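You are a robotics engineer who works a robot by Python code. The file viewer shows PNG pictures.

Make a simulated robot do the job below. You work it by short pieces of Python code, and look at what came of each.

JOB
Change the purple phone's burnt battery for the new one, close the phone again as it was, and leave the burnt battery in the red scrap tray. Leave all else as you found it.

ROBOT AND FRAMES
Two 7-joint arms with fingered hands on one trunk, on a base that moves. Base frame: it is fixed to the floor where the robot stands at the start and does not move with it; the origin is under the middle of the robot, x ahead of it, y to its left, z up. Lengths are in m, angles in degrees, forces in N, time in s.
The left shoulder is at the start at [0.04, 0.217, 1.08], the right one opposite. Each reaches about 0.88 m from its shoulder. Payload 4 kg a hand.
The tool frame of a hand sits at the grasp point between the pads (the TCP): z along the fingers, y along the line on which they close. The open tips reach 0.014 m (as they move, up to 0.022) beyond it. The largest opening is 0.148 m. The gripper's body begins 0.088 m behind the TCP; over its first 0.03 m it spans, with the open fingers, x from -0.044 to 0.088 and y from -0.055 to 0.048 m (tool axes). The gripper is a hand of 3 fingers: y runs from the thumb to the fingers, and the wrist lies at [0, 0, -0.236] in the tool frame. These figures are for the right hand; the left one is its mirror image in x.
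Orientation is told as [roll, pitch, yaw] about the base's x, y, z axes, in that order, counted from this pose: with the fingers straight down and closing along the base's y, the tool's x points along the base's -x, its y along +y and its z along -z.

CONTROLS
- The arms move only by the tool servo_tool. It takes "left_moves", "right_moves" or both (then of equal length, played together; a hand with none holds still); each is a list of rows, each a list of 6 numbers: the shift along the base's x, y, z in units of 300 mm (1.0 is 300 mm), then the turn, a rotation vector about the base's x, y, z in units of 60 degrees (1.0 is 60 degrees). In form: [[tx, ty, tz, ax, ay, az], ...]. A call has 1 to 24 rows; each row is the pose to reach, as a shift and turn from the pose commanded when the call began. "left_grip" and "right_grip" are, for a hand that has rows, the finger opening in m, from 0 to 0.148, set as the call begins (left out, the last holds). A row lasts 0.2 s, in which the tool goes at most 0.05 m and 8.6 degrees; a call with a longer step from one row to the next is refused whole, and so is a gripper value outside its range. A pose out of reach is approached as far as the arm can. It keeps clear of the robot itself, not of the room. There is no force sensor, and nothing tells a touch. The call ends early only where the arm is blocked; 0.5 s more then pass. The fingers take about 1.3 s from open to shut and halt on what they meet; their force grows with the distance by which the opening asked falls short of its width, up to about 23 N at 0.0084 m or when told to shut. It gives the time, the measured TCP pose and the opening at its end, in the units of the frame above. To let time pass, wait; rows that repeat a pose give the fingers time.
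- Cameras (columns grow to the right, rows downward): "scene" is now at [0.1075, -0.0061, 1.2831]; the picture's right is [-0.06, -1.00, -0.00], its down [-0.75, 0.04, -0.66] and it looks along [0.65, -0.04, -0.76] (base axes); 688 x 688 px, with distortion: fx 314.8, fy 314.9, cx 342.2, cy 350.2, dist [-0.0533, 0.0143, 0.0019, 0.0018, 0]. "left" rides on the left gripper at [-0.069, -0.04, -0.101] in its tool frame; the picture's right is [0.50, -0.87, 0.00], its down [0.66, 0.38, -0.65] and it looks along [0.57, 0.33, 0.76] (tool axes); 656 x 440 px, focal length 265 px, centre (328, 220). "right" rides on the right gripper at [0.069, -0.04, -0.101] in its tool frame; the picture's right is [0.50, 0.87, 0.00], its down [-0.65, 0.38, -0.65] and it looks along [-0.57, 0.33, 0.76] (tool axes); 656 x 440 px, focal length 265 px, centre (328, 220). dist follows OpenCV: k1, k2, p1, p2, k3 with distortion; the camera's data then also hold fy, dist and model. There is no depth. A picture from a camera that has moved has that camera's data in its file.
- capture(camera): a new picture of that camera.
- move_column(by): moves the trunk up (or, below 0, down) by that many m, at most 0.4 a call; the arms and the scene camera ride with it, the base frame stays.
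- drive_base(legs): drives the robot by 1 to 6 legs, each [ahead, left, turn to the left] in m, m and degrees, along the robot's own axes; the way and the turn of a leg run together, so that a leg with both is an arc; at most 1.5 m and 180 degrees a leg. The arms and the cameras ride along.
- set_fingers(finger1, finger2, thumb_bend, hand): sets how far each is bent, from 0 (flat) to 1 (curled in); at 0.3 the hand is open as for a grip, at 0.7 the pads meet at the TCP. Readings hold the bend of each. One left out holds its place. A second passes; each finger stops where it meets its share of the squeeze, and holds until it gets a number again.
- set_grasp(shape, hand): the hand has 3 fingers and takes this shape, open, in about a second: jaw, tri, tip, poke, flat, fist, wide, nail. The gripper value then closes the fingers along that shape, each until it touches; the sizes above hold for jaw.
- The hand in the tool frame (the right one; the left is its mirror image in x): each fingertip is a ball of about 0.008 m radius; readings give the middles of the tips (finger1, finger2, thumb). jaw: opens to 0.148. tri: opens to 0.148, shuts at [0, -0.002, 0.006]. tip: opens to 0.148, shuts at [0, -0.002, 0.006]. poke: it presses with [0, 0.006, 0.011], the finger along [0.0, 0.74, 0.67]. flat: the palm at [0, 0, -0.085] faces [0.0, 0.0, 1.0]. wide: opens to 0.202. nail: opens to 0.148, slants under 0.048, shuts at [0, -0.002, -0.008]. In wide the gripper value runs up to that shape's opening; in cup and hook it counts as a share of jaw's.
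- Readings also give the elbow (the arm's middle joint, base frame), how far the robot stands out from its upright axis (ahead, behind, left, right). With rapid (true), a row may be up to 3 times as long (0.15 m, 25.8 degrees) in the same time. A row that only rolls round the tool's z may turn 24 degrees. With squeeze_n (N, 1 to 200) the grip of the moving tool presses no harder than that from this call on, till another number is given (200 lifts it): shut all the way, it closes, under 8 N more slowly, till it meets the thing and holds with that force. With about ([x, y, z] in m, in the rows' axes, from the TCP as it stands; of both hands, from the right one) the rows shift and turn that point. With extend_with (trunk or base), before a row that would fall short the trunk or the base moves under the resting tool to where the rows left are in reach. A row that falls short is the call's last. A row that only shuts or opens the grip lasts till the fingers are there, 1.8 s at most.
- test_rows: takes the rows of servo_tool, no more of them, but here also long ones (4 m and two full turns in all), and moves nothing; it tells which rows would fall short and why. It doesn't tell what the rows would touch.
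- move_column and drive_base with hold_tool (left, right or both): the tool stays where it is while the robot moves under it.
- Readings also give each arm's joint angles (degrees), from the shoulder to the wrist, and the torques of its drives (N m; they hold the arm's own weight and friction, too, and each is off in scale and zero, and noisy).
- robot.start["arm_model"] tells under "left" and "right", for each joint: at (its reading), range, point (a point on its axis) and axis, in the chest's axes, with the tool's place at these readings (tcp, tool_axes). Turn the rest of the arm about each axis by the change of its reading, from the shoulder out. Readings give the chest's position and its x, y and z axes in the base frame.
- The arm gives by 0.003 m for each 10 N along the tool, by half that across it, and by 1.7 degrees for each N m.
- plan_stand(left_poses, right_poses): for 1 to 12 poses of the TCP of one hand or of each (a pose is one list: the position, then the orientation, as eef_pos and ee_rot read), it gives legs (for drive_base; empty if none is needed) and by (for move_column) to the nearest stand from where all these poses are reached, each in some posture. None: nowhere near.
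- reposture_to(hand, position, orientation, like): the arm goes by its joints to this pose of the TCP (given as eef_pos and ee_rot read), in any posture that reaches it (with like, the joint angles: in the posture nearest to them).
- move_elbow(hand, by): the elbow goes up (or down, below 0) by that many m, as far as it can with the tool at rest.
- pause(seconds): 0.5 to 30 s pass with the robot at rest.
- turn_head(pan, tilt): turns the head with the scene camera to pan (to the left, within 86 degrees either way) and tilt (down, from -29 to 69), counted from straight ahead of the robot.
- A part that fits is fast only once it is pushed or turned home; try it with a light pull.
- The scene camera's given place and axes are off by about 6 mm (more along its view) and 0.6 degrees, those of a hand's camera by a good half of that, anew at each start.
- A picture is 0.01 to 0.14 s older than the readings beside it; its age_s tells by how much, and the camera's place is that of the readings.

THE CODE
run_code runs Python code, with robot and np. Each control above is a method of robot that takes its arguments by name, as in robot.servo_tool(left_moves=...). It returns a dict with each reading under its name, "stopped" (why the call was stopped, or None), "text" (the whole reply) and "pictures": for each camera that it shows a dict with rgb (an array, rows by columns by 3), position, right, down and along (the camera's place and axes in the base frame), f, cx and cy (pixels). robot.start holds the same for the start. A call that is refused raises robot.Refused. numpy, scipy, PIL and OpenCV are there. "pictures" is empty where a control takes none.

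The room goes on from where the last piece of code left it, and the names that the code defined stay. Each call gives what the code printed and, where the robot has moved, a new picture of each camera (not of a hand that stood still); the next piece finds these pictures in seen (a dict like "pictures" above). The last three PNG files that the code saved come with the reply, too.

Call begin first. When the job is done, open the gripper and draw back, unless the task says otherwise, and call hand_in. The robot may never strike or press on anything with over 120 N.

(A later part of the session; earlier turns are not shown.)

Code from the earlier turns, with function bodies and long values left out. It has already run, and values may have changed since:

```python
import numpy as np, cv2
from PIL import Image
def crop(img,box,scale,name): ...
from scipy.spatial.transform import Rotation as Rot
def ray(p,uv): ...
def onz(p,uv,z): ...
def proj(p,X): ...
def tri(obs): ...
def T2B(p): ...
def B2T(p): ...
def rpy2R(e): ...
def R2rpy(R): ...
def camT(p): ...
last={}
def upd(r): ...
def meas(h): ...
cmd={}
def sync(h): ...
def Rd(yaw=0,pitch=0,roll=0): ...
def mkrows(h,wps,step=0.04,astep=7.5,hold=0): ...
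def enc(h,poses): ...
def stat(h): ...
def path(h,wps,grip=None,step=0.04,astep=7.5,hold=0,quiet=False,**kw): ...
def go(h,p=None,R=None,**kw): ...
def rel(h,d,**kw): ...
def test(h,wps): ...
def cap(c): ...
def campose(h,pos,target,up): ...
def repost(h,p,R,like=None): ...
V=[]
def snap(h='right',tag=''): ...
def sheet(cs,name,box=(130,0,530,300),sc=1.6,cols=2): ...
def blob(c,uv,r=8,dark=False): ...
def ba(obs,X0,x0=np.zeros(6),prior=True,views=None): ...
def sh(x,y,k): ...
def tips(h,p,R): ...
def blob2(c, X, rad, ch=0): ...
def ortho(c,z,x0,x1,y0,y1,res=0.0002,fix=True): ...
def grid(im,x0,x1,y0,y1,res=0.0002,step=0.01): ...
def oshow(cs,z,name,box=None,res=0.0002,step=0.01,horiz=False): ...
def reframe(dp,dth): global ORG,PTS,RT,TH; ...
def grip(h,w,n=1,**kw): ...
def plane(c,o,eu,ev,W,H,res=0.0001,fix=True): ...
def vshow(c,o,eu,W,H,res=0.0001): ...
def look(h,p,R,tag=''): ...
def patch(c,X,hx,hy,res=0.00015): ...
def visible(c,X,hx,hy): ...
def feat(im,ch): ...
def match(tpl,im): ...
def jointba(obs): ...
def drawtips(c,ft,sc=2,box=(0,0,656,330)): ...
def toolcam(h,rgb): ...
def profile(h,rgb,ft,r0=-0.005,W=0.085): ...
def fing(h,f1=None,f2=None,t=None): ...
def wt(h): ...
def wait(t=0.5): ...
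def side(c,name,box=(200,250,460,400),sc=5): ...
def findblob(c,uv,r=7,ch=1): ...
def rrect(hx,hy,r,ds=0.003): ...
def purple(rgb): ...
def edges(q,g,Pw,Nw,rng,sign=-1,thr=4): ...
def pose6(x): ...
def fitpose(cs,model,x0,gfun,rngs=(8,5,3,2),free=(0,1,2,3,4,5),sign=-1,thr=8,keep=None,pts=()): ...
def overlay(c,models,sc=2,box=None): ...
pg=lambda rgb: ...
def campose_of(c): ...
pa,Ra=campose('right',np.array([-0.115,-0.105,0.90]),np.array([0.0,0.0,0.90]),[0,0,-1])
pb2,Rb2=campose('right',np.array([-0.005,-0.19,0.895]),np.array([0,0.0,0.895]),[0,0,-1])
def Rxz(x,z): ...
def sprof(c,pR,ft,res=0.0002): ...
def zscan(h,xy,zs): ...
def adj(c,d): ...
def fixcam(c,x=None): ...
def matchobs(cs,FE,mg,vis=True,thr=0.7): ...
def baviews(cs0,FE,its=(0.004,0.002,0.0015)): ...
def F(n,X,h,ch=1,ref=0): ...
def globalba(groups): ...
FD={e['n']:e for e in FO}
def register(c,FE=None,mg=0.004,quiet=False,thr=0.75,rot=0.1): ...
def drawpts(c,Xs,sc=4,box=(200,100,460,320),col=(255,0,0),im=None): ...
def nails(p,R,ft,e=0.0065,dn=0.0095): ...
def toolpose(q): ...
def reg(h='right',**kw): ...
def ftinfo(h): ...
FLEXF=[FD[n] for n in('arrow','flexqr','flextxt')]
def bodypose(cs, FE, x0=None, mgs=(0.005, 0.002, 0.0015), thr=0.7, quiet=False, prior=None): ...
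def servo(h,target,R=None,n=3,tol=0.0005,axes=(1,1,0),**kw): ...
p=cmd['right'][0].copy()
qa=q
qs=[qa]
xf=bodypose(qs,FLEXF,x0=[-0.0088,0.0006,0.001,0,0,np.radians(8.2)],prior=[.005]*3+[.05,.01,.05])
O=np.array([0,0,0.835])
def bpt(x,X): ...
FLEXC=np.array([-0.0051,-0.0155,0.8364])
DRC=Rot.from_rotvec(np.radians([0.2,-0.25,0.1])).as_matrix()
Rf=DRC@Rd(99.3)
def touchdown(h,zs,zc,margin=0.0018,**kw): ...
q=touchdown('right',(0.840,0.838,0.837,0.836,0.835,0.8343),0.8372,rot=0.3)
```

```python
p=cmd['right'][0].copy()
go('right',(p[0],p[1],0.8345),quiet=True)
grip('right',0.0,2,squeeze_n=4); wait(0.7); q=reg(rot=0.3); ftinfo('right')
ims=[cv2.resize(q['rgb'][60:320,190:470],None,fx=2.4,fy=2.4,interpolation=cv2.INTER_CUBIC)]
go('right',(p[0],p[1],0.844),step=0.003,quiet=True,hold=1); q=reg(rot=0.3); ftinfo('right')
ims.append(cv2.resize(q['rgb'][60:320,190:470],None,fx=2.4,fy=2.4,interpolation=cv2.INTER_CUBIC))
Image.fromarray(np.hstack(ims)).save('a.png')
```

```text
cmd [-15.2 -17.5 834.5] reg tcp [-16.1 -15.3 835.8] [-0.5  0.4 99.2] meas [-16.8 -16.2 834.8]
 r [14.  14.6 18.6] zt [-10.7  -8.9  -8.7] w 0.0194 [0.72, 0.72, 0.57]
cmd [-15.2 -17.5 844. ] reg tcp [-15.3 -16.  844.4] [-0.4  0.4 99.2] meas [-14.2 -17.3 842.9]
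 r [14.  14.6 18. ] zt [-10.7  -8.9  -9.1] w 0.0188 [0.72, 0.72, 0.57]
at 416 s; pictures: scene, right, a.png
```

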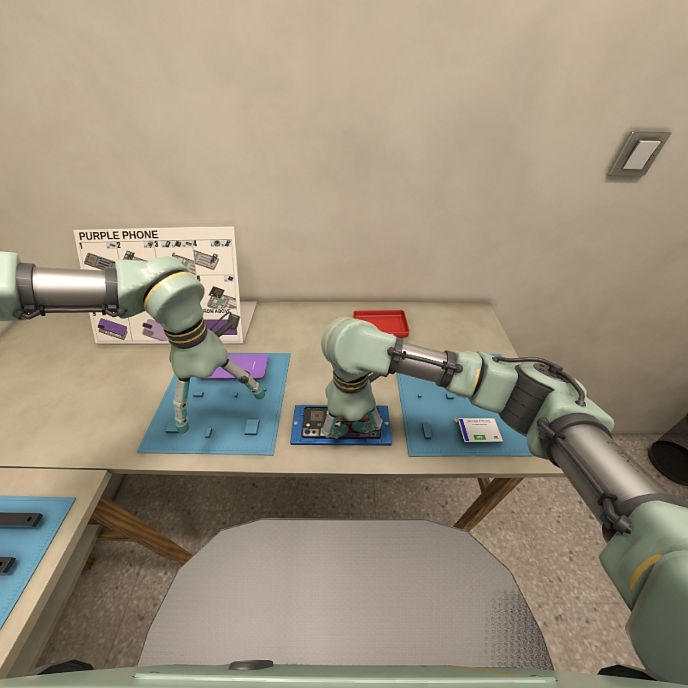

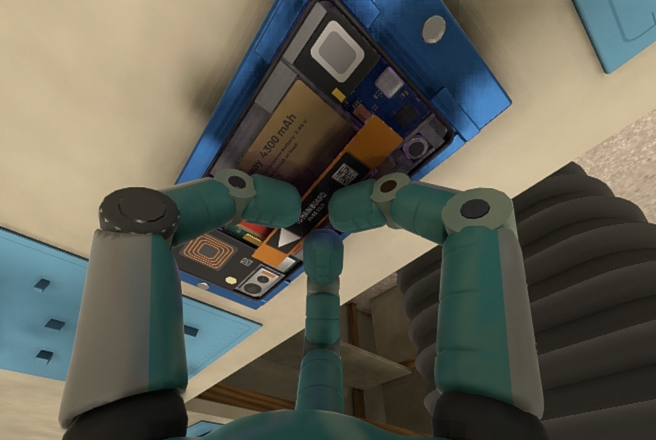

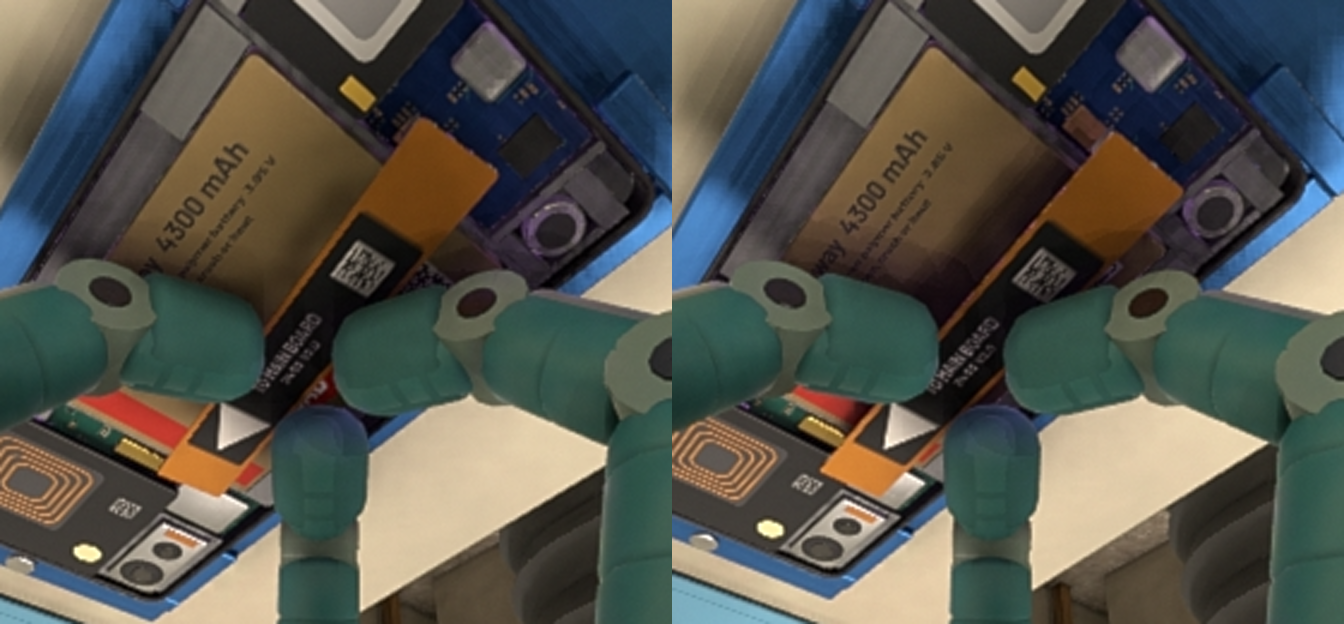

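```python
go('right',(p[0],p[1],0.862),step=0.005,quiet=True); wait(); c=snap(); ftinfo('right')
FLX=rrect(0.008,0.048,0.001,ds=0.002)
og=lambda rgb: np.clip(rgb[...,0].astype(float)-rgb[...,2]*1.5,0,90)
def inhand(c,model,guess,gfun,**kw):
    # fit in the tool frame; guess=(p,R) of the part in the tool frame
    tc=toolcam(c['hand'],c['rgb'])
    x=fitpose([tc],model,np.r_[guess[0],Rot.from_matrix(guess[1]).as_rotvec()],gfun,**kw)
    return x,tc
def flexviews(c,z):
    tc=toolcam(c['hand'],c['rgb'])
    im=plane(tc,(0.06,-0.02,z),(-1,0,0),(0,1,0),0.12,0.035,0.0001)
    for xx in range(-55,60,5):
        for yy in range(-15,15,5): cv2.circle(im,(int((60-xx)*10),int((yy+20)*10)),1,(255,255,0),-1)
        cv2.putText(im,str(xx),(int((60-xx)*10)-10,12),0,0.4,(255,255,0),1)
    for yy in range(-15,15,5): cv2.putText(im,str(yy),(0,int((yy+20)*10)+4),0,0.4,(255,255,0),1)
    return im
Image.fromarray(np.vstack([flexviews(c,z) for z in(0.0,-0.002)])).save('a.png')
```

```text
r [14.  15.3 18.2] zt [-10.7  -8.7  -8. ] w 0.0172 [0.73, 0.72, 0.58]
at 417 s; pictures: scene, right, a.png
```

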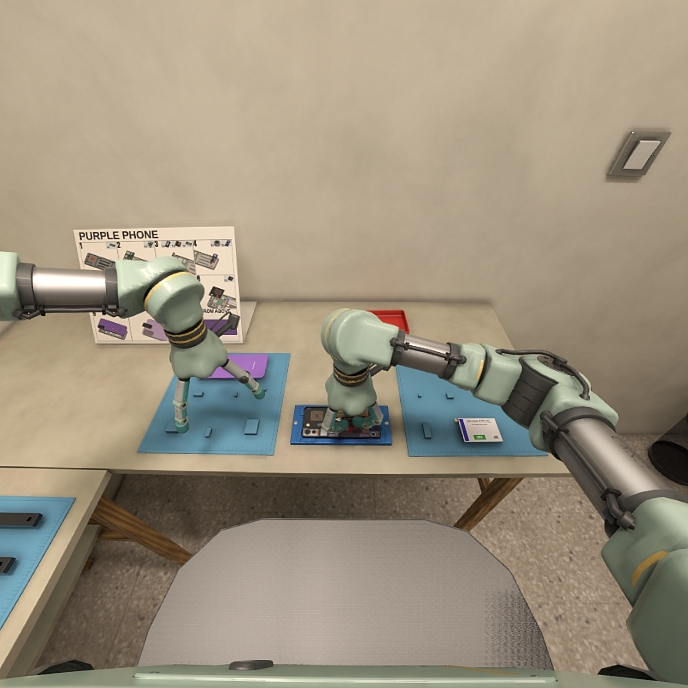

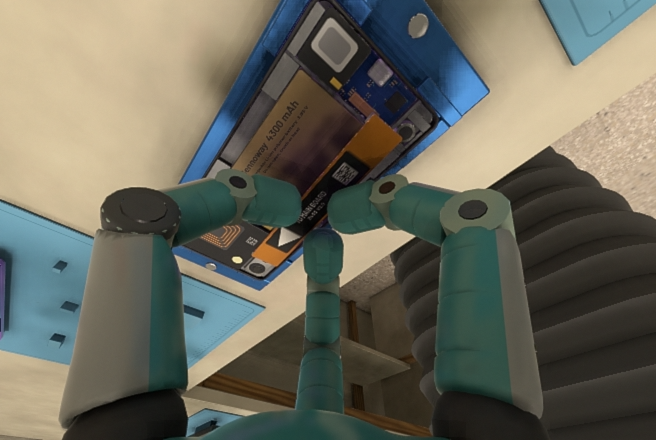

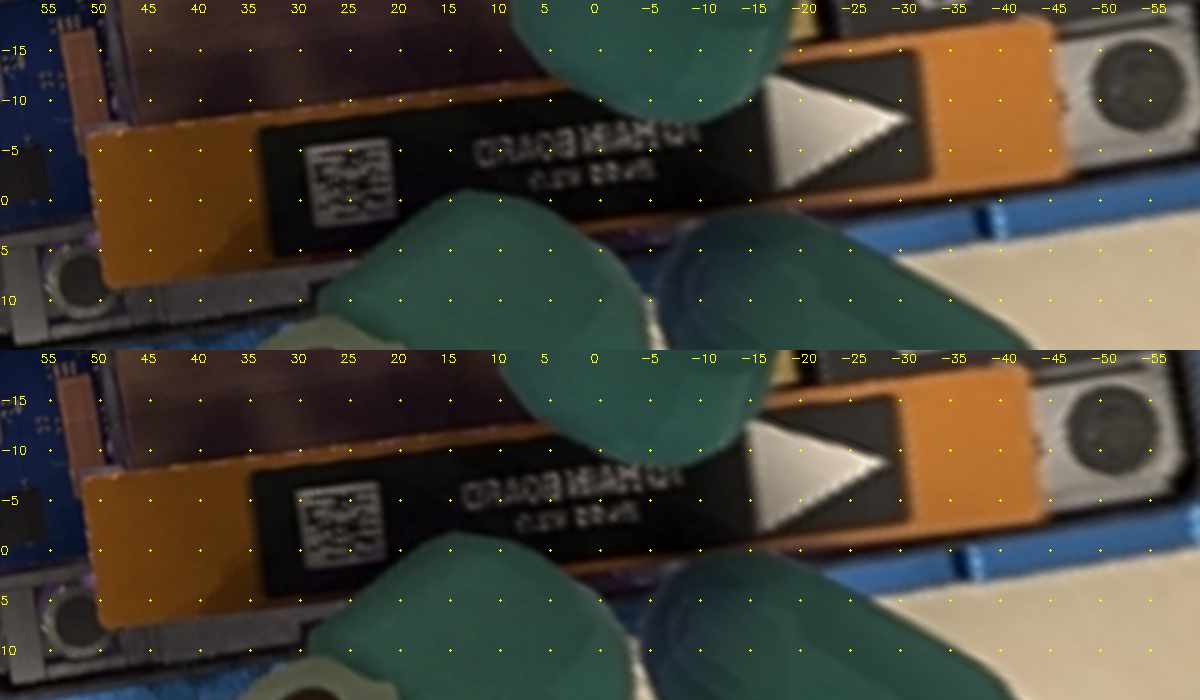

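```python
Rr=DRC@Rd(6.6)
go('right',(0.0612,-0.3704,0.862),Rr,step=0.016,astep=4.2)
go('right',(0.0612,-0.3704,0.846),step=0.008); wait(); c=snap(); ftinfo('right')
oshow([c],0.8315,'a.png',box=(0.0,0.12,-0.41,-0.34),res=0.00012,step=0.005)
p_,R_=toolpose(c); print(p_,R2rpy(R_))
Image.fromarray(flexviews(c,0.0)).save('b.png')
```

```text
right t=423.2 pos [ 0.0623 -0.3717  0.8636] rpy [ 0.1 -0.2  6.5] err mm [ 1.1 -1.3  1.6] deg [-0.1  0.1 -0.1] w 0.0171 stopped None
right t=424.0 pos [ 0.0622 -0.3697  0.8471] rpy [ 0.1 -0.1  6.5] err mm [1.  0.7 1.1] deg [-0.1  0.2 -0.1] w 0.0171 stopped None
 r [14.  15.3 18.2] zt [-10.7  -8.7  -8. ] w 0.0171 [0.73, 0.72, 0.58]
[ 0.0623 -0.3686  0.847 ] [ 0.1865 -0.1903  6.6286]
at 425 s; pictures: scene, right, a.png, b.png
```

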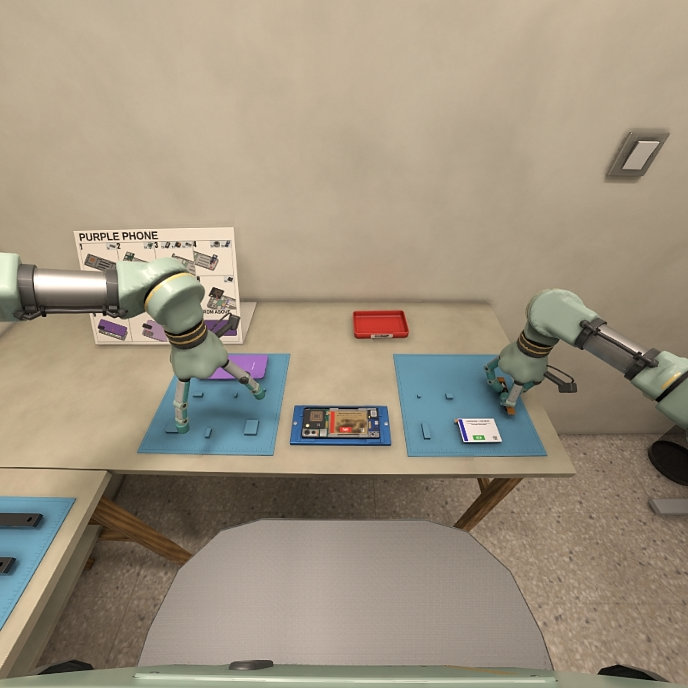

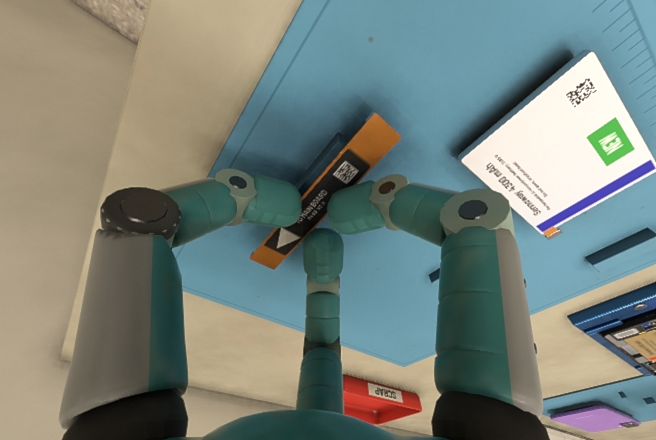

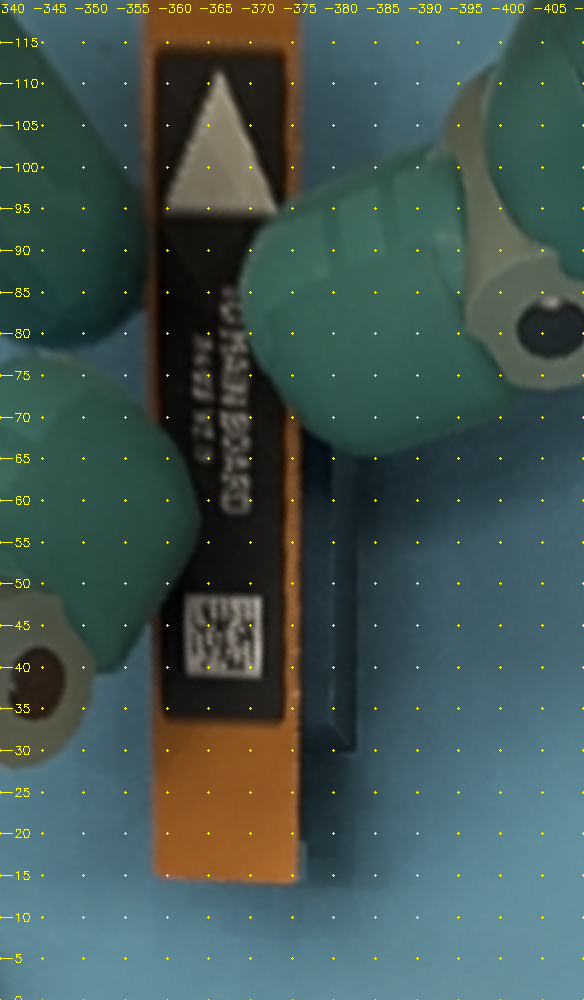

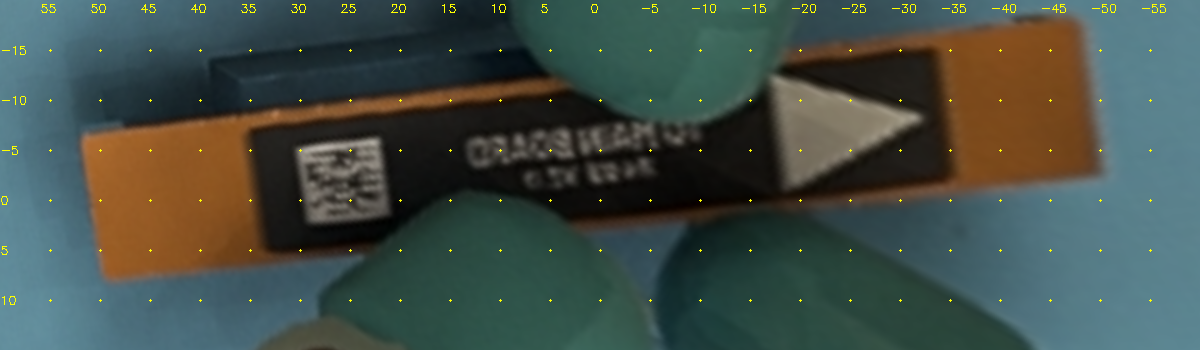

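```python
ims=[]
for z in(0.836,0.833,0.8315):
    go('right',(0.0602,-0.3716,z),step=0.004,hold=1); c=snap(); ims.append(flexviews(c,0.0))
Image.fromarray(np.vstack(ims)).save('b.png'); ftinfo('right')
```

```text
right t=425.7 pos [ 0.0611 -0.372   0.8353] rpy [ 0.2 -0.2  6.6] err mm [ 0.9 -0.4 -0.7] deg [ 0.   0.1 -0.1] w 0.0171 stopped None
right t=426.3 pos [ 0.0611 -0.3715  0.8323] rpy [ 0.1 -0.2  6.5] err mm [ 0.9  0.1 -0.7] deg [-0.1  0.1 -0.1] w 0.0172 stopped None
right t=426.9 pos [ 0.0605 -0.371   0.832 ] rpy [ 0.1 -0.2  6.5] err mm [0.3 0.6 0.5] deg [-0.1  0.1 -0.1] w 0.0167 stopped None
 r [13.  13.  16.8] zt [-9.5 -9.3 -9.3] w 0.0167 [0.73, 0.73, 0.58]
at 427 s; pictures: scene, right, b.png
```

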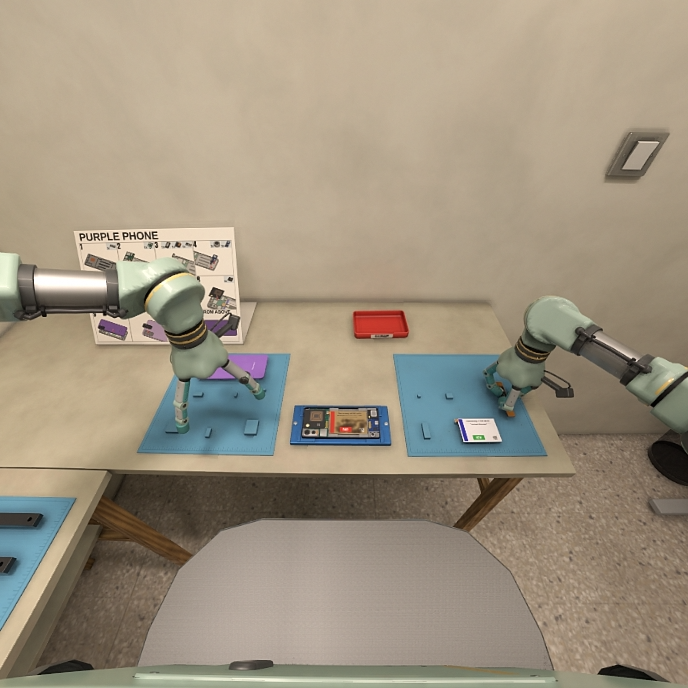

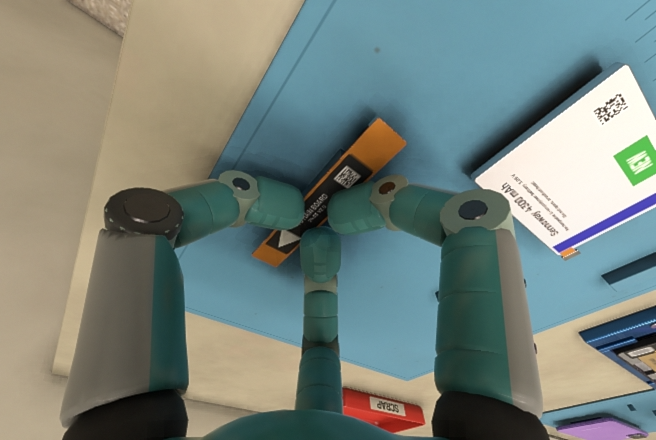

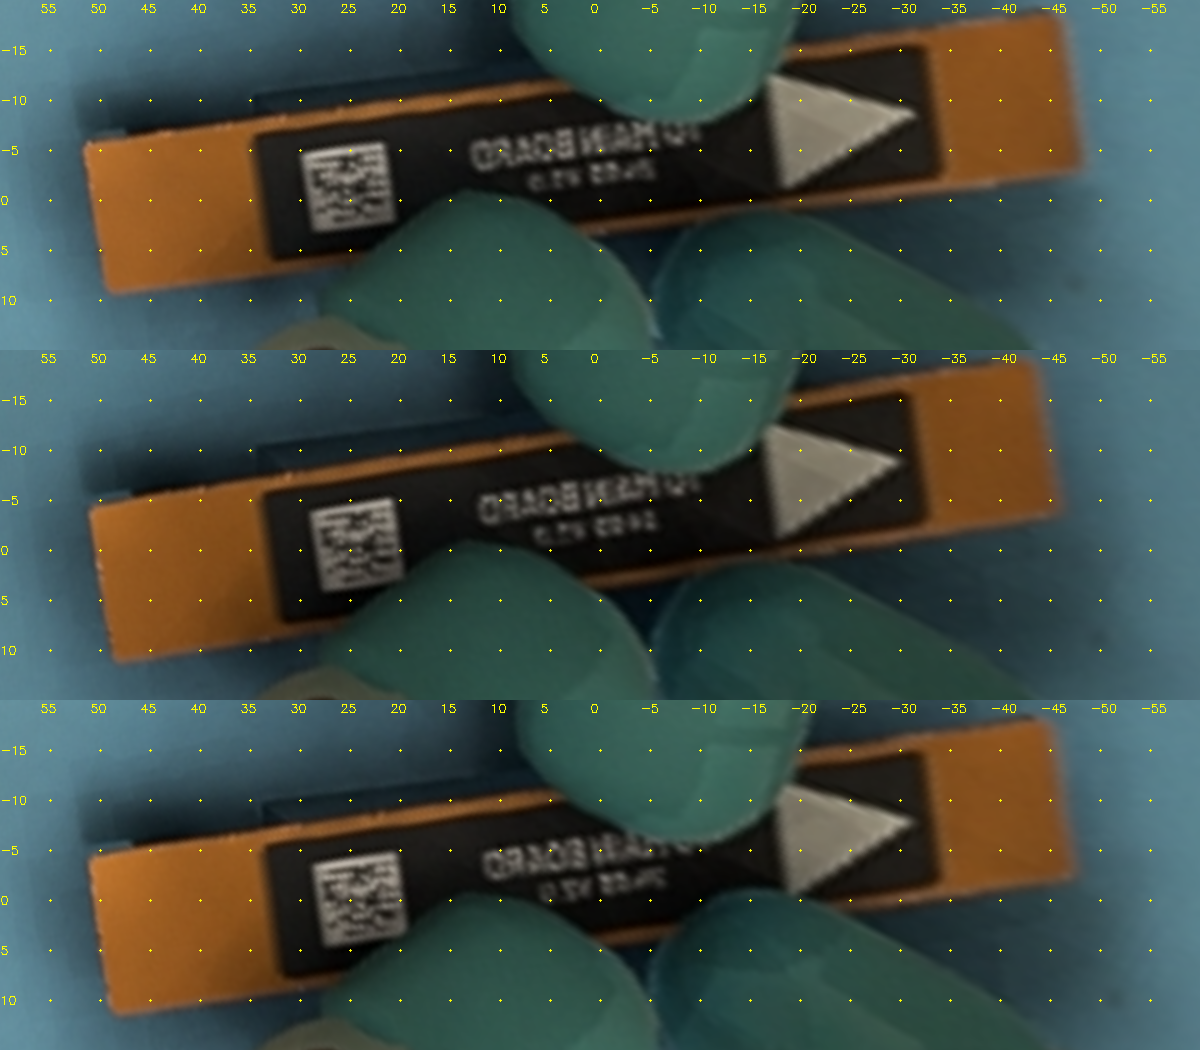

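```python
ims=[]
go('right',(0.0602,-0.3716,0.8345),step=0.002,hold=1); ims.append(flexviews(snap(),0.0))
go('right',(0.0602,-0.3742,0.8345),step=0.002,hold=1); ims.append(flexviews(snap(),0.0))
go('right',(0.0602,-0.3742,0.8322),step=0.002,hold=1); ims.append(flexviews(snap(),0.0)); ftinfo('right')
Image.fromarray(np.vstack(ims)).save('b.png')
```

```text
right t=427.8 pos [ 0.0613 -0.3708  0.835 ] rpy [ 0.2 -0.2  6.6] err mm [1.1 0.8 0.5] deg [ 0.   0.1 -0. ] w 0.0144 stopped None
right t=428.6 pos [ 0.0612 -0.3752  0.8335] rpy [ 0.2 -0.2  6.6] err mm [ 1. -1. -1.] deg [ 0.   0.1 -0.1] w 0.0141 stopped None
right t=429.2 pos [ 0.0619 -0.3745  0.8314] rpy [ 0.1 -0.2  6.5] err mm [ 1.7 -0.3 -0.8] deg [-0.1  0.1 -0.1] w 0.0142 stopped None
 r [11.9 12.3 16.5] zt [-10.9  -8.6  -8.8] w 0.0142 [0.74, 0.73, 0.59]
at 429 s; pictures: scene, right, b.png
```

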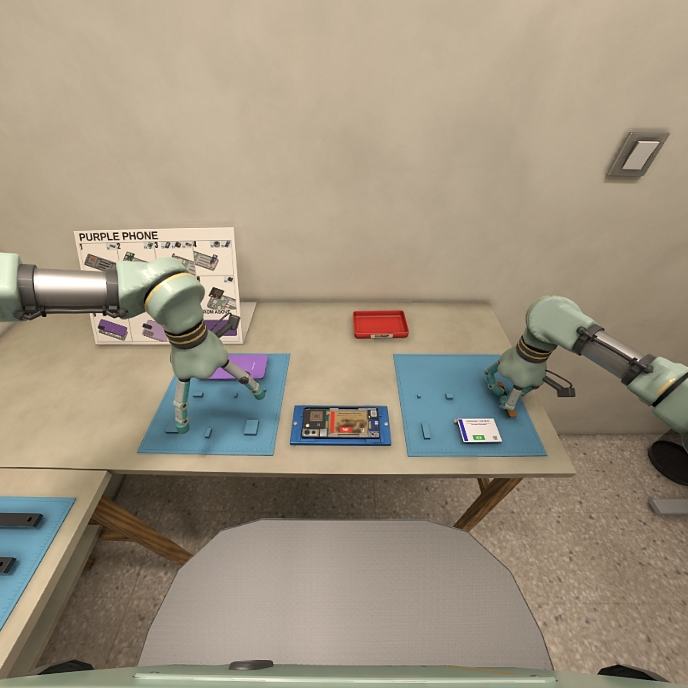

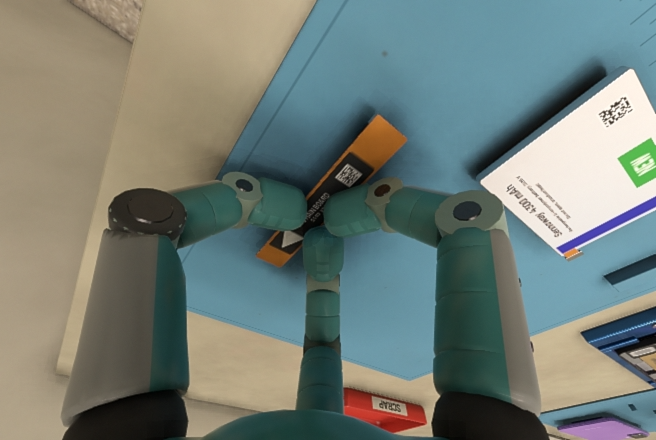

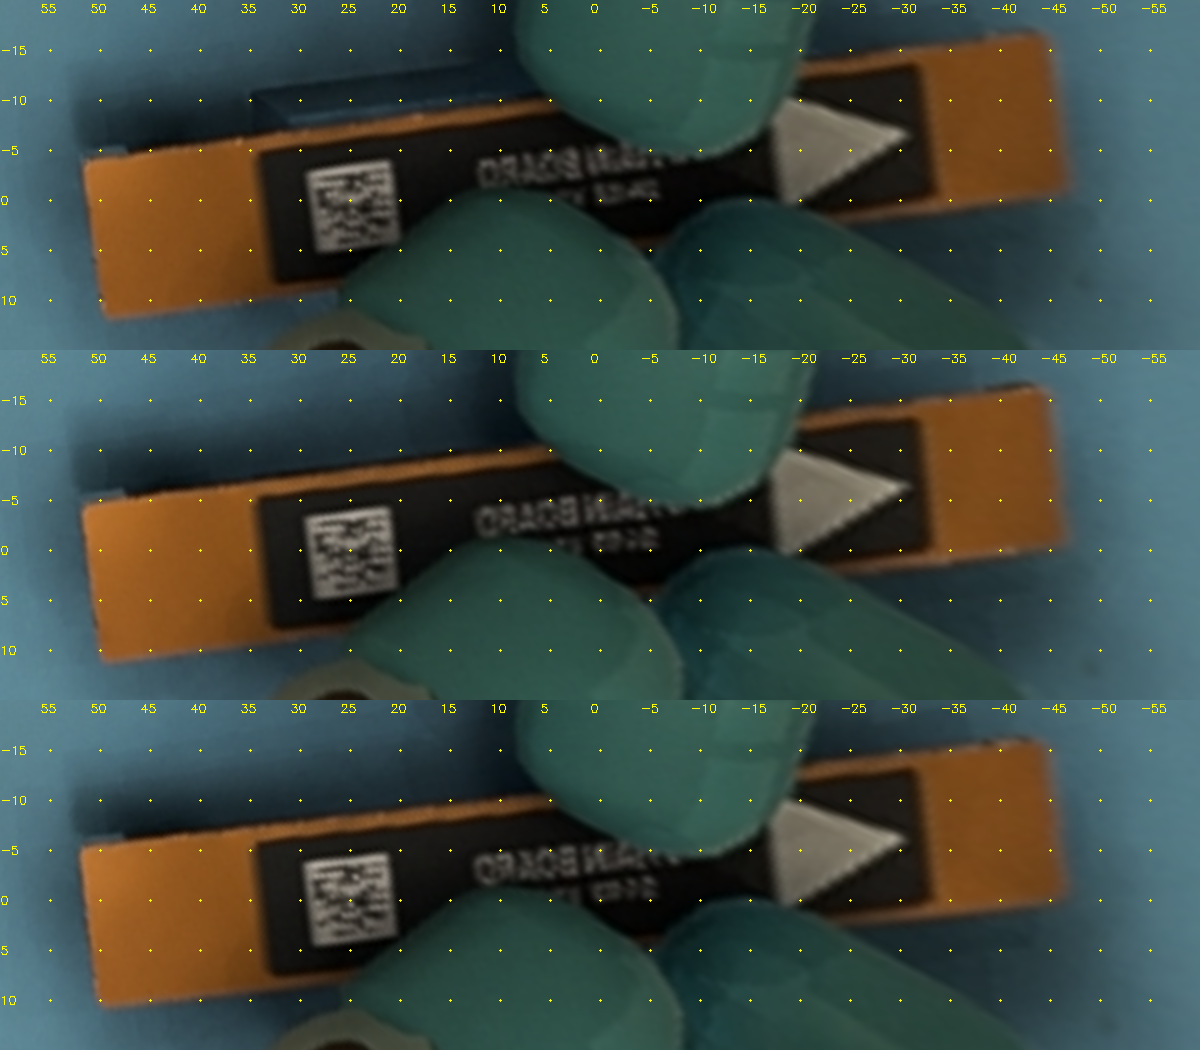

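```python
ims=[]
for w in(0.019,0.026,0.038):
    grip('right',w,2); ims.append(flexviews(snap(),0.0))
go('right',(0.0602,-0.3742,0.87),step=0.006); wait(); cfl=snap()
Image.fromarray(np.vstack(ims)).save('b.png')
oshow([cfl],0.832,'a.png',box=(0.0,0.12,-0.41,-0.34),res=0.00015,step=0.005)
```

```text
right t=434.9 pos [ 0.0611 -0.3749  0.8685] rpy [ 0.1 -0.2  6.5] err mm [ 0.9 -0.7 -1.5] deg [-0.1  0.1 -0.1] w 0.0373 stopped None
at 435 s; pictures: scene, right, b.png, a.png
```

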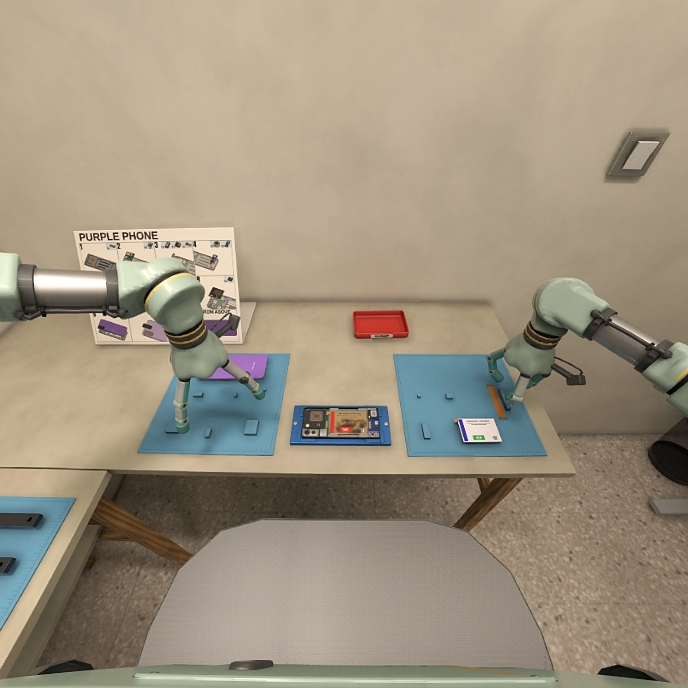

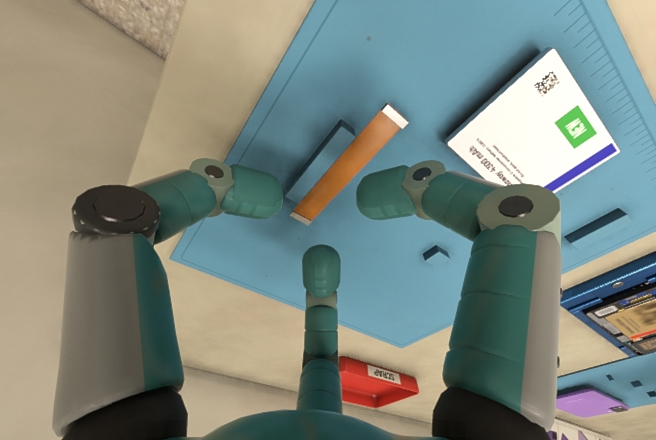

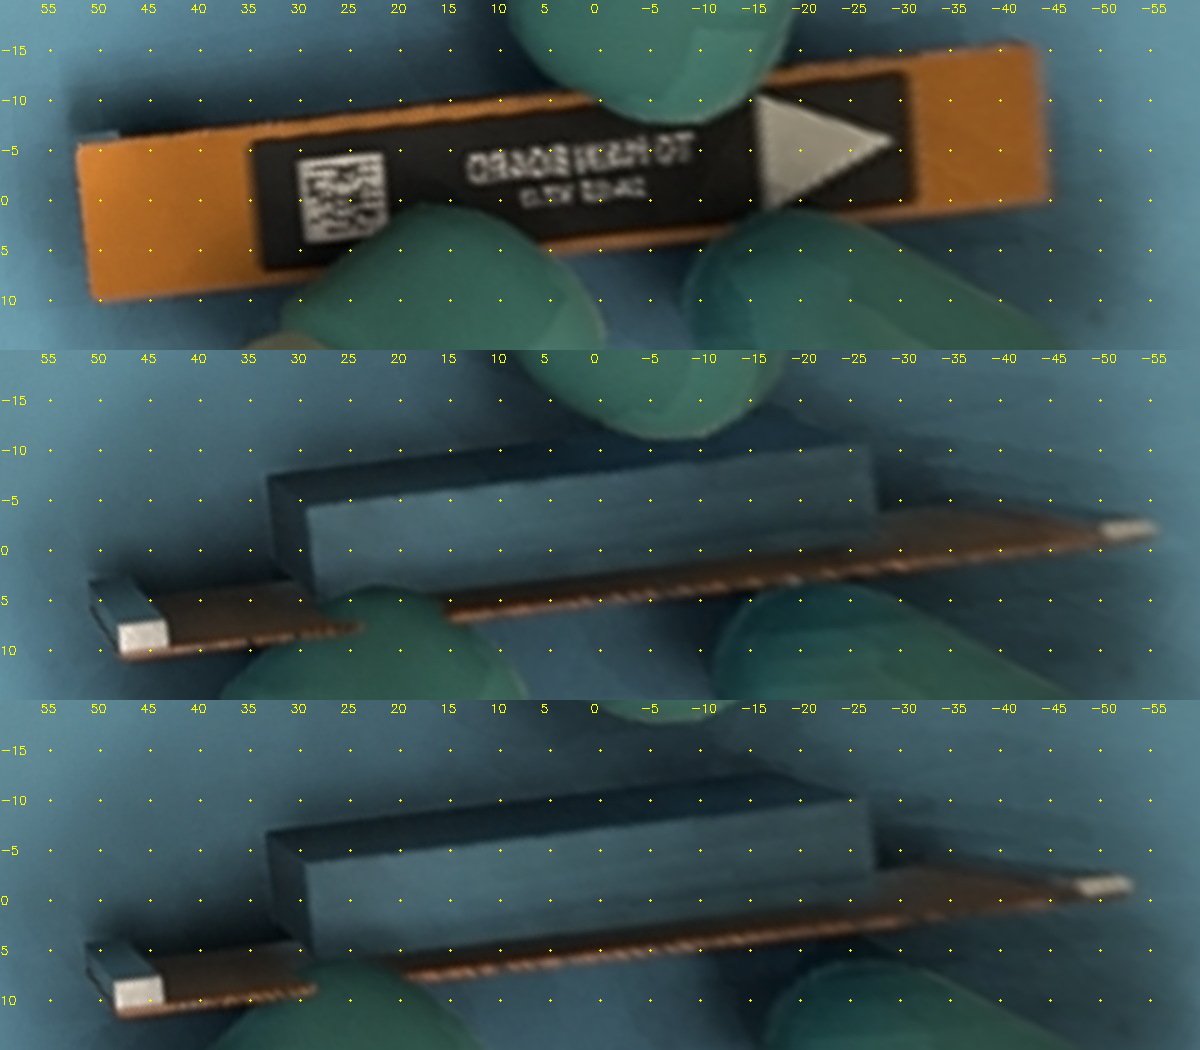

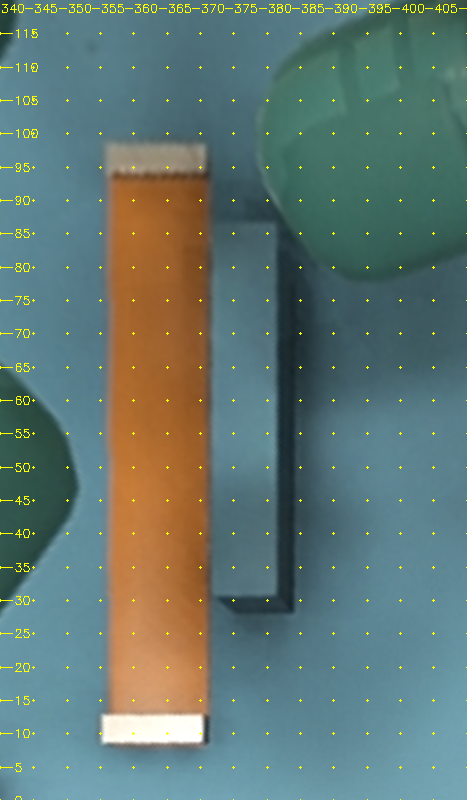

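```python
go('right',(0.0602,-0.3742,0.92)); upd(robot.set_grasp(shape='jaw',hand='right'))
go('right',(0.0,-0.02,0.90),Rd(0),quiet=True); n3=len(V); QB=[]
for pos,yaw in(((0.0,-0.015,0.875),-15),((0.0,-0.015,0.875),60),((0.005,-0.01,0.875),150)):
    go('right',pos,Rd(yaw),quiet=True); wait(); QB.append(reg(rot=0.3))
path('right',[((0,-0.04,0.93),Rd(60)),(pb2+[0,0,0.04],Rb2),(pb2,Rb2)]); wait(); cb=reg(rot=0.3)
go('right',pa,Ra); wait(); ca=reg(rot=0.3)
crop(cb['rgb'][::-1,::-1].copy(),(240,280,420,400),7,'a.png')
crop(ca['rgb'][::-1,::-1].copy(),(240,280,500,440),5,'b.png')
oshow([QB[0],QB[2]],0.8357,'c.png',box=(-0.045,0.045,-0.09,0.06),res=0.000125,step=0.005)
```

```text
right t=436.3 pos [ 0.0579 -0.3753  0.9171] rpy [ 0.1 -0.2  6.6] err mm [-2.3 -1.1 -2.9] deg [-0.1  0.1 -0. ] w 0.0373 stopped None
cmd [  0. -15. 875.] reg tcp [  0.9 -14.4 874.9] [ -0.3   0.2 -15.1] meas [  1.3 -17.3 874. ]
cmd [  0. -15. 875.] reg tcp [  0.5 -12.6 875.2] [-0.2  0.5 59.6] meas [  0.7 -15.2 874.8]
cmd [  5. -10. 875.] reg tcp [  5.1  -8.1 874.5] [  0.1   0.1 149.6] meas [  5.8 -10.1 873.3]
right t=452.7 pos [-0.0034 -0.0629  0.8902] rpy [ 30.3 -40.8  46.9] err mm [-1.9 -0.7  1.1] deg [ 0.   0.2 -0. ] w 0.147 stopped None
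cmd [ -1.5 -62.2 889.1] reg tcp [ -2.2 -61.2 890.3] [ 30.  -40.8  47.3] meas [ -3.3 -62.8 890.3]
right t=455.1 pos [-0.0205 -0.0188  0.8941] rpy [ 30.1 -40.7   0.9] err mm [ 0.   0.1 -0. ] deg [ 0.1  0.2 -0.1] w 0.147 stopped None
cmd [-20.5 -18.9 894.1] reg tcp [-21.8 -18.2 894.2] [ 30.3 -40.5   1. ] meas [-20.9 -18.9 894.1]
at 456 s; pictures: scene, right, a.png, b.png, c.png
```

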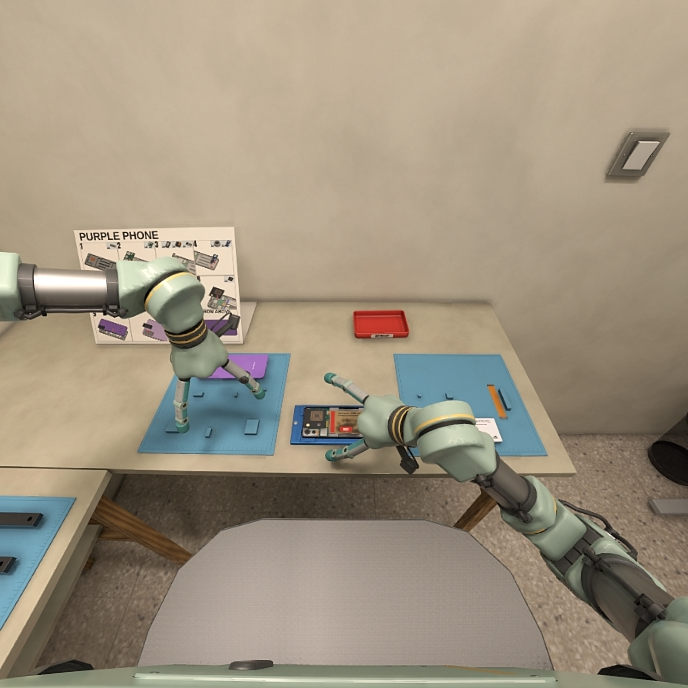

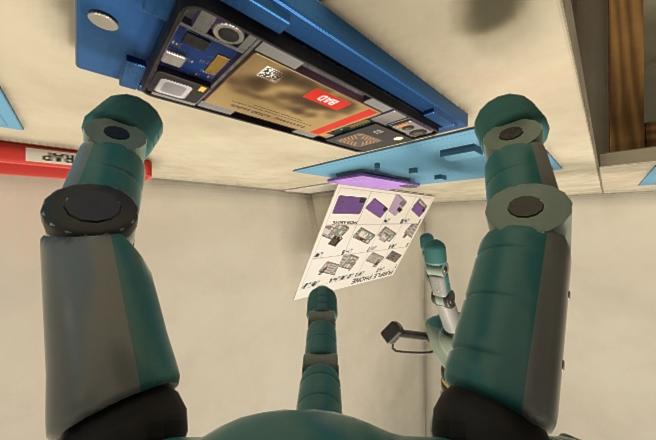

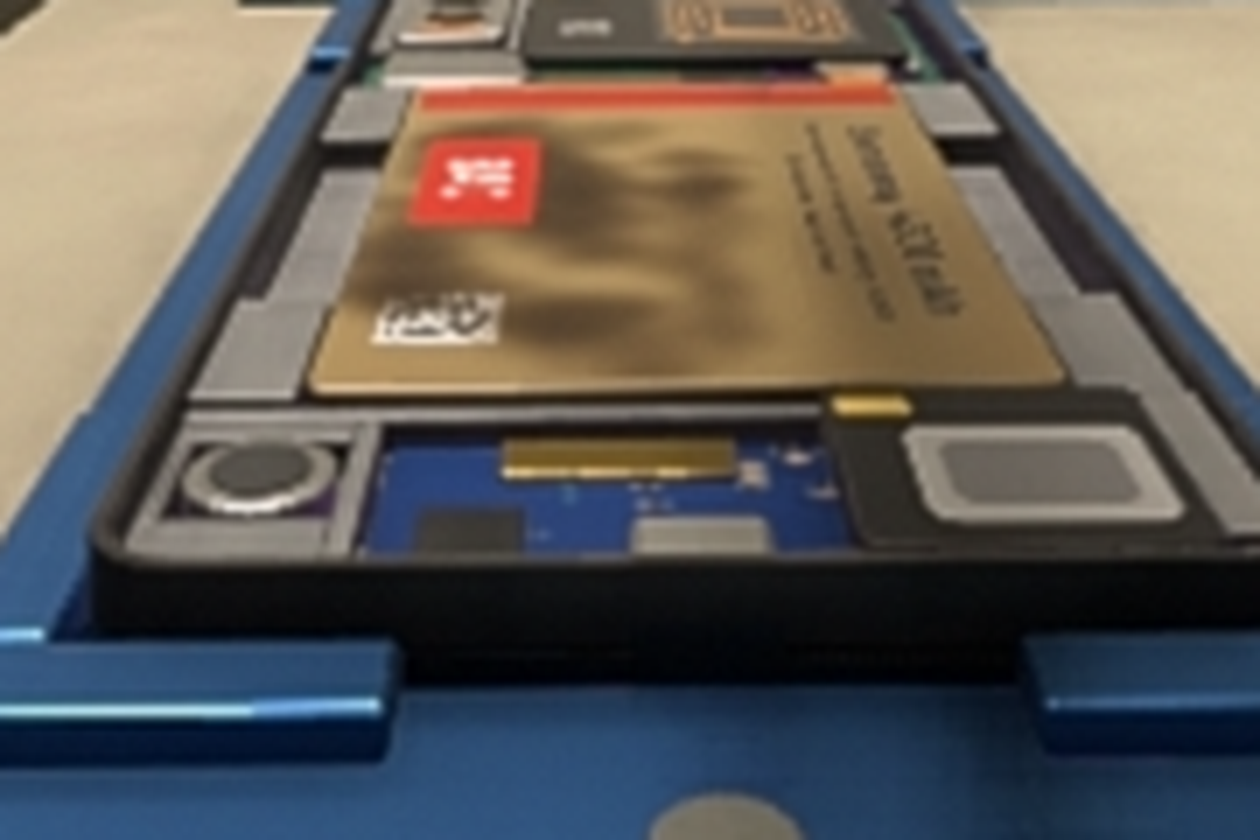

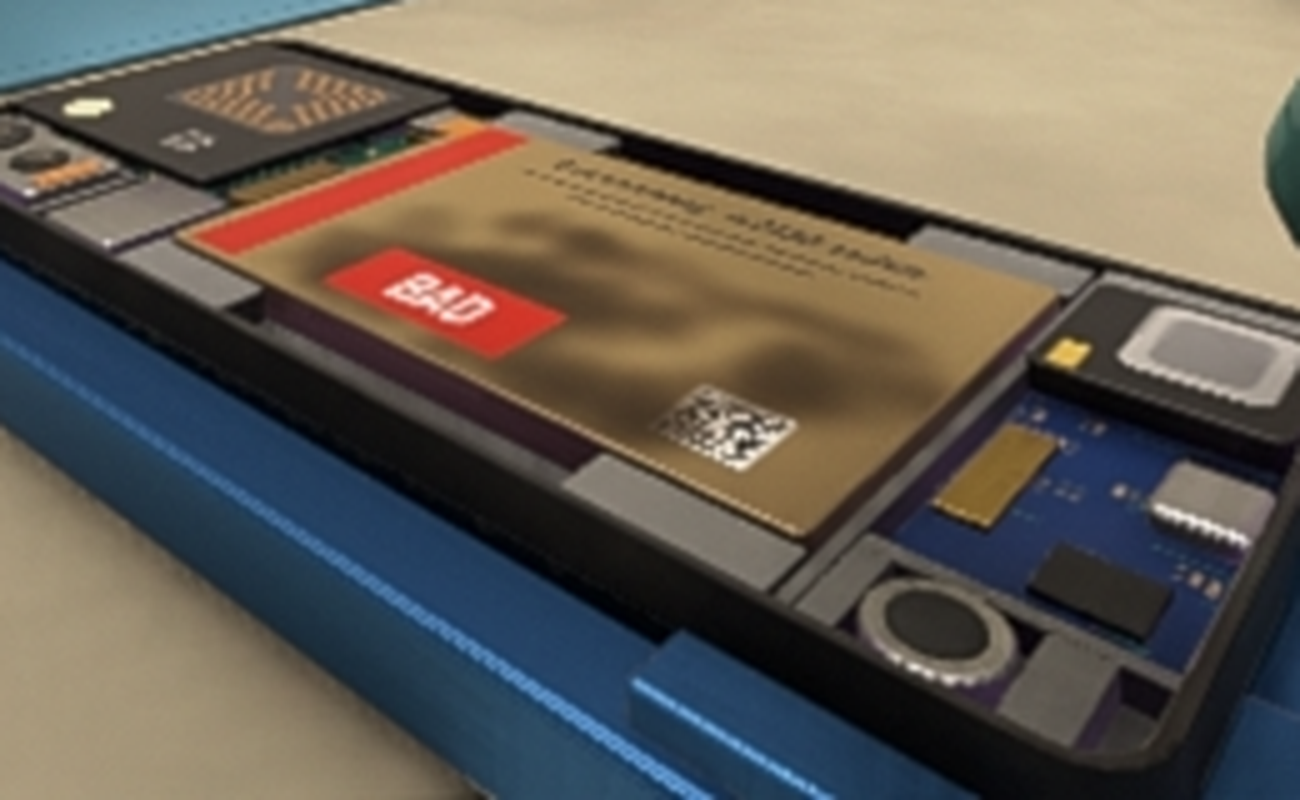

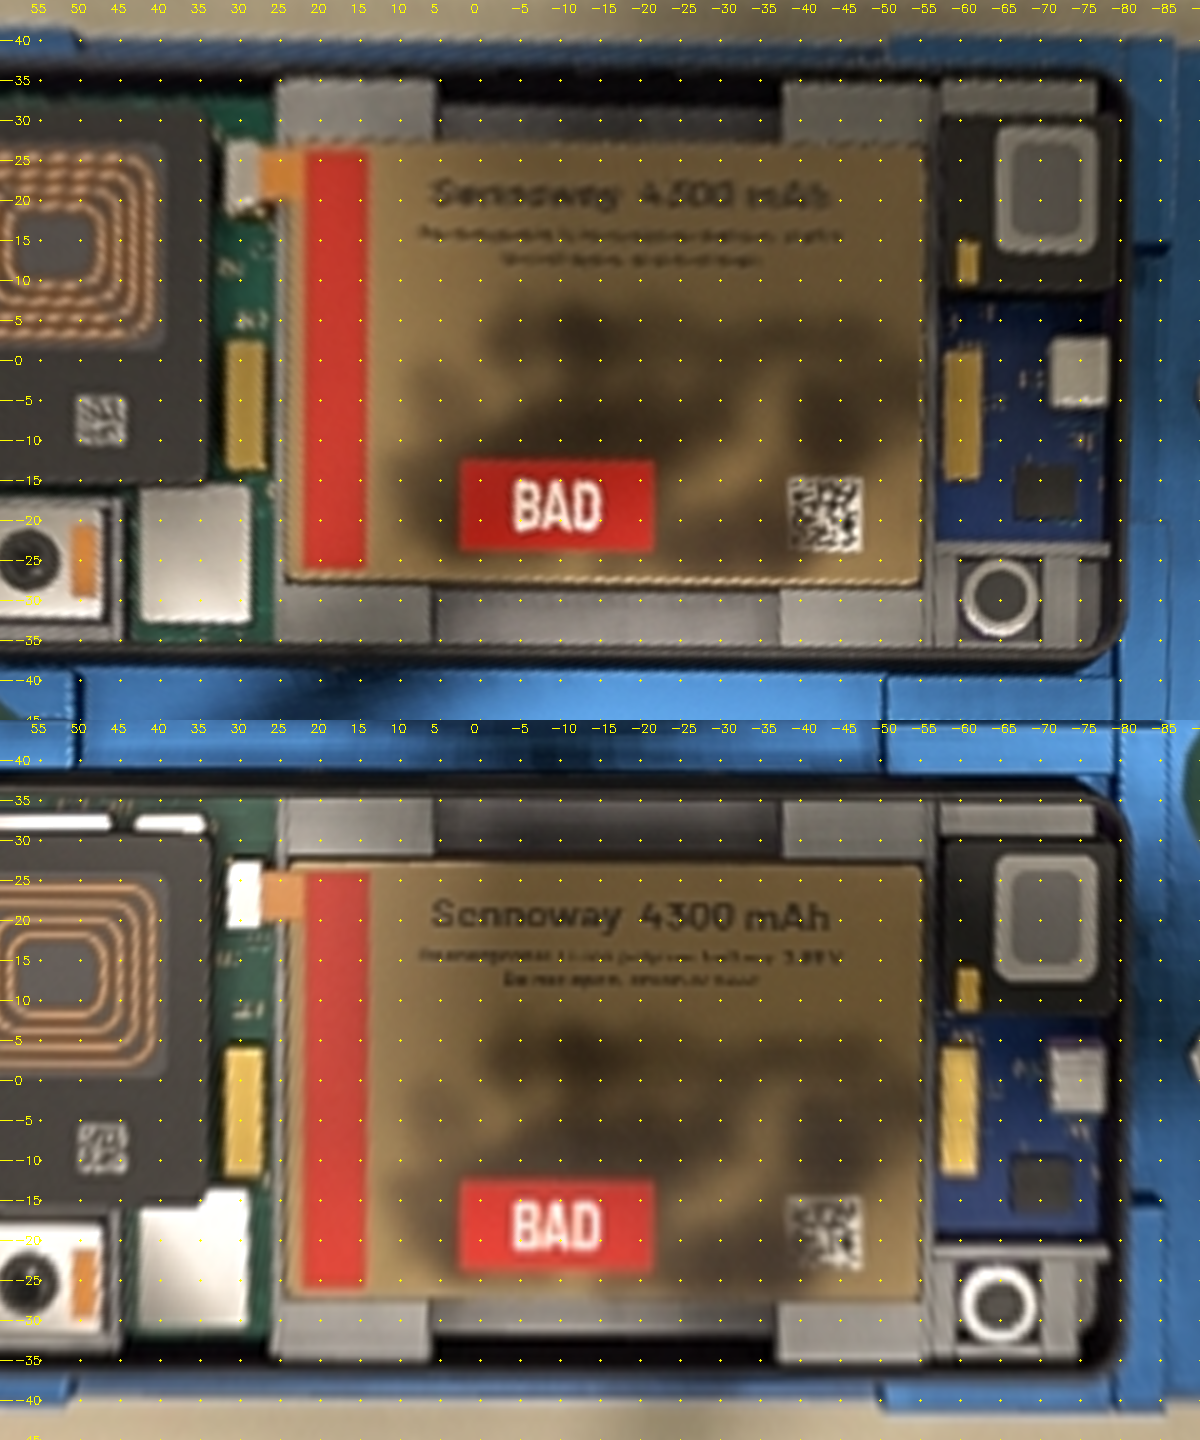

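```python
BATF=[FD[n] for n in('bad','batqr','battxt')]
path('right',[(pa+[0,0,0.06],Ra),((0,-0.07,0.92),Rd(0))])
grip('right',0.049,2,squeeze_n=10); wait(1); ftinfo('right')
path('left',[((0.006,0.128,0.875),Rd(0)),((0.006,0.128,0.853),Rd(0))],step=0.02)
go('left',(0.006,0.128,0.845),step=0.003,hold=1)
RB=DRC@Rd(0)
test('right',[((0,-0.0212,0.87),RB),((0,-0.0212,0.85),RB)])
path('right',[((0,-0.0212,0.875),RB),((0,-0.0212,0.858),RB)],step=0.015); wait()
q=servo('right',(-0.0002,-0.0212,0),rot=0.3); ftinfo('right'); print(last['right_joint angles'])
N_=nails(q['tcp'],q['R'],last['right_fingertips'],e=-0.0038,dn=0.0101); print(np.round(N_*1e3,1))
Image.fromarray(drawpts(q,np.c_[N_[:,:2],[0.8357]*3],box=(180,60,480,320))).save('a.png')
```

```text
right t=457.8 pos [ 0.0012 -0.0694  0.9193] rpy [-0.   0.1  0.1] err mm [ 1.2  0.6 -0.7] deg [-0.   0.1  0. ] w 0.147 stopped None
 r [32.3 31.9 33.6] zt [5.9 5.3 6.4] w 0.0484 [0.57, 0.57, 0.57]
left t=463.6 pos [0.0055 0.1273 0.8529] rpy [-0.2  0.1  0.2] err mm [-0.5 -0.7 -0.1] deg [-0.2  0.1  0.3] w 0.1479 stopped None
left t=464.8 pos [0.0067 0.1282 0.8475] rpy [-0.9  0.1  0.1] err mm [0.7 0.2 2.5] deg [-0.9  0.1  0.2] w 0.1466 stopped None
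every row is in reach
right fingertips at the last pose, as now bent (base frame): [[0.71, -0.126, 0.844], [0.762, -0.147, 0.844], [0.718, -0.182, 0.844]]
right t=466.7 pos [ 0.0003 -0.0229  0.8598] rpy [ 0.  -0.1  0.1] err mm [ 0.3 -1.7  1.8] deg [-0.2  0.1 -0.1] w 0.0484 stopped None
cmd [  0.  -21.2 858. ] reg tcp [  1.4 -21.4 860.7] [-0.1 -0.5 -0.1] meas [  0.4 -23.1 860.1]
cmd [ -1.6 -21.  858. ] reg tcp [ -0.8 -20.6 859.4] [-0.2 -0.5 -0.1] meas [ -0.6 -23.  859.2]
cmd [ -1.  -21.6 858. ] reg tcp [ -0.9 -21.1 859.1] [-0.2 -0.4 -0.2] meas [ -0.7 -23.2 858.9]
 r [32.3 31.9 33.6] zt [5.9 5.3 6.4] w 0.0484 [0.57, 0.57, 0.57]
[59.4, 12.1, -66.6, 94.5, 109.9, -134.8, 31.3]
[[-32.1  -3.2 842.8]
 [ 30.1  -3.1 843.8]
 [ -1.2 -58.5 842.7]]
at 469 s; pictures: scene, right, left, a.png
```

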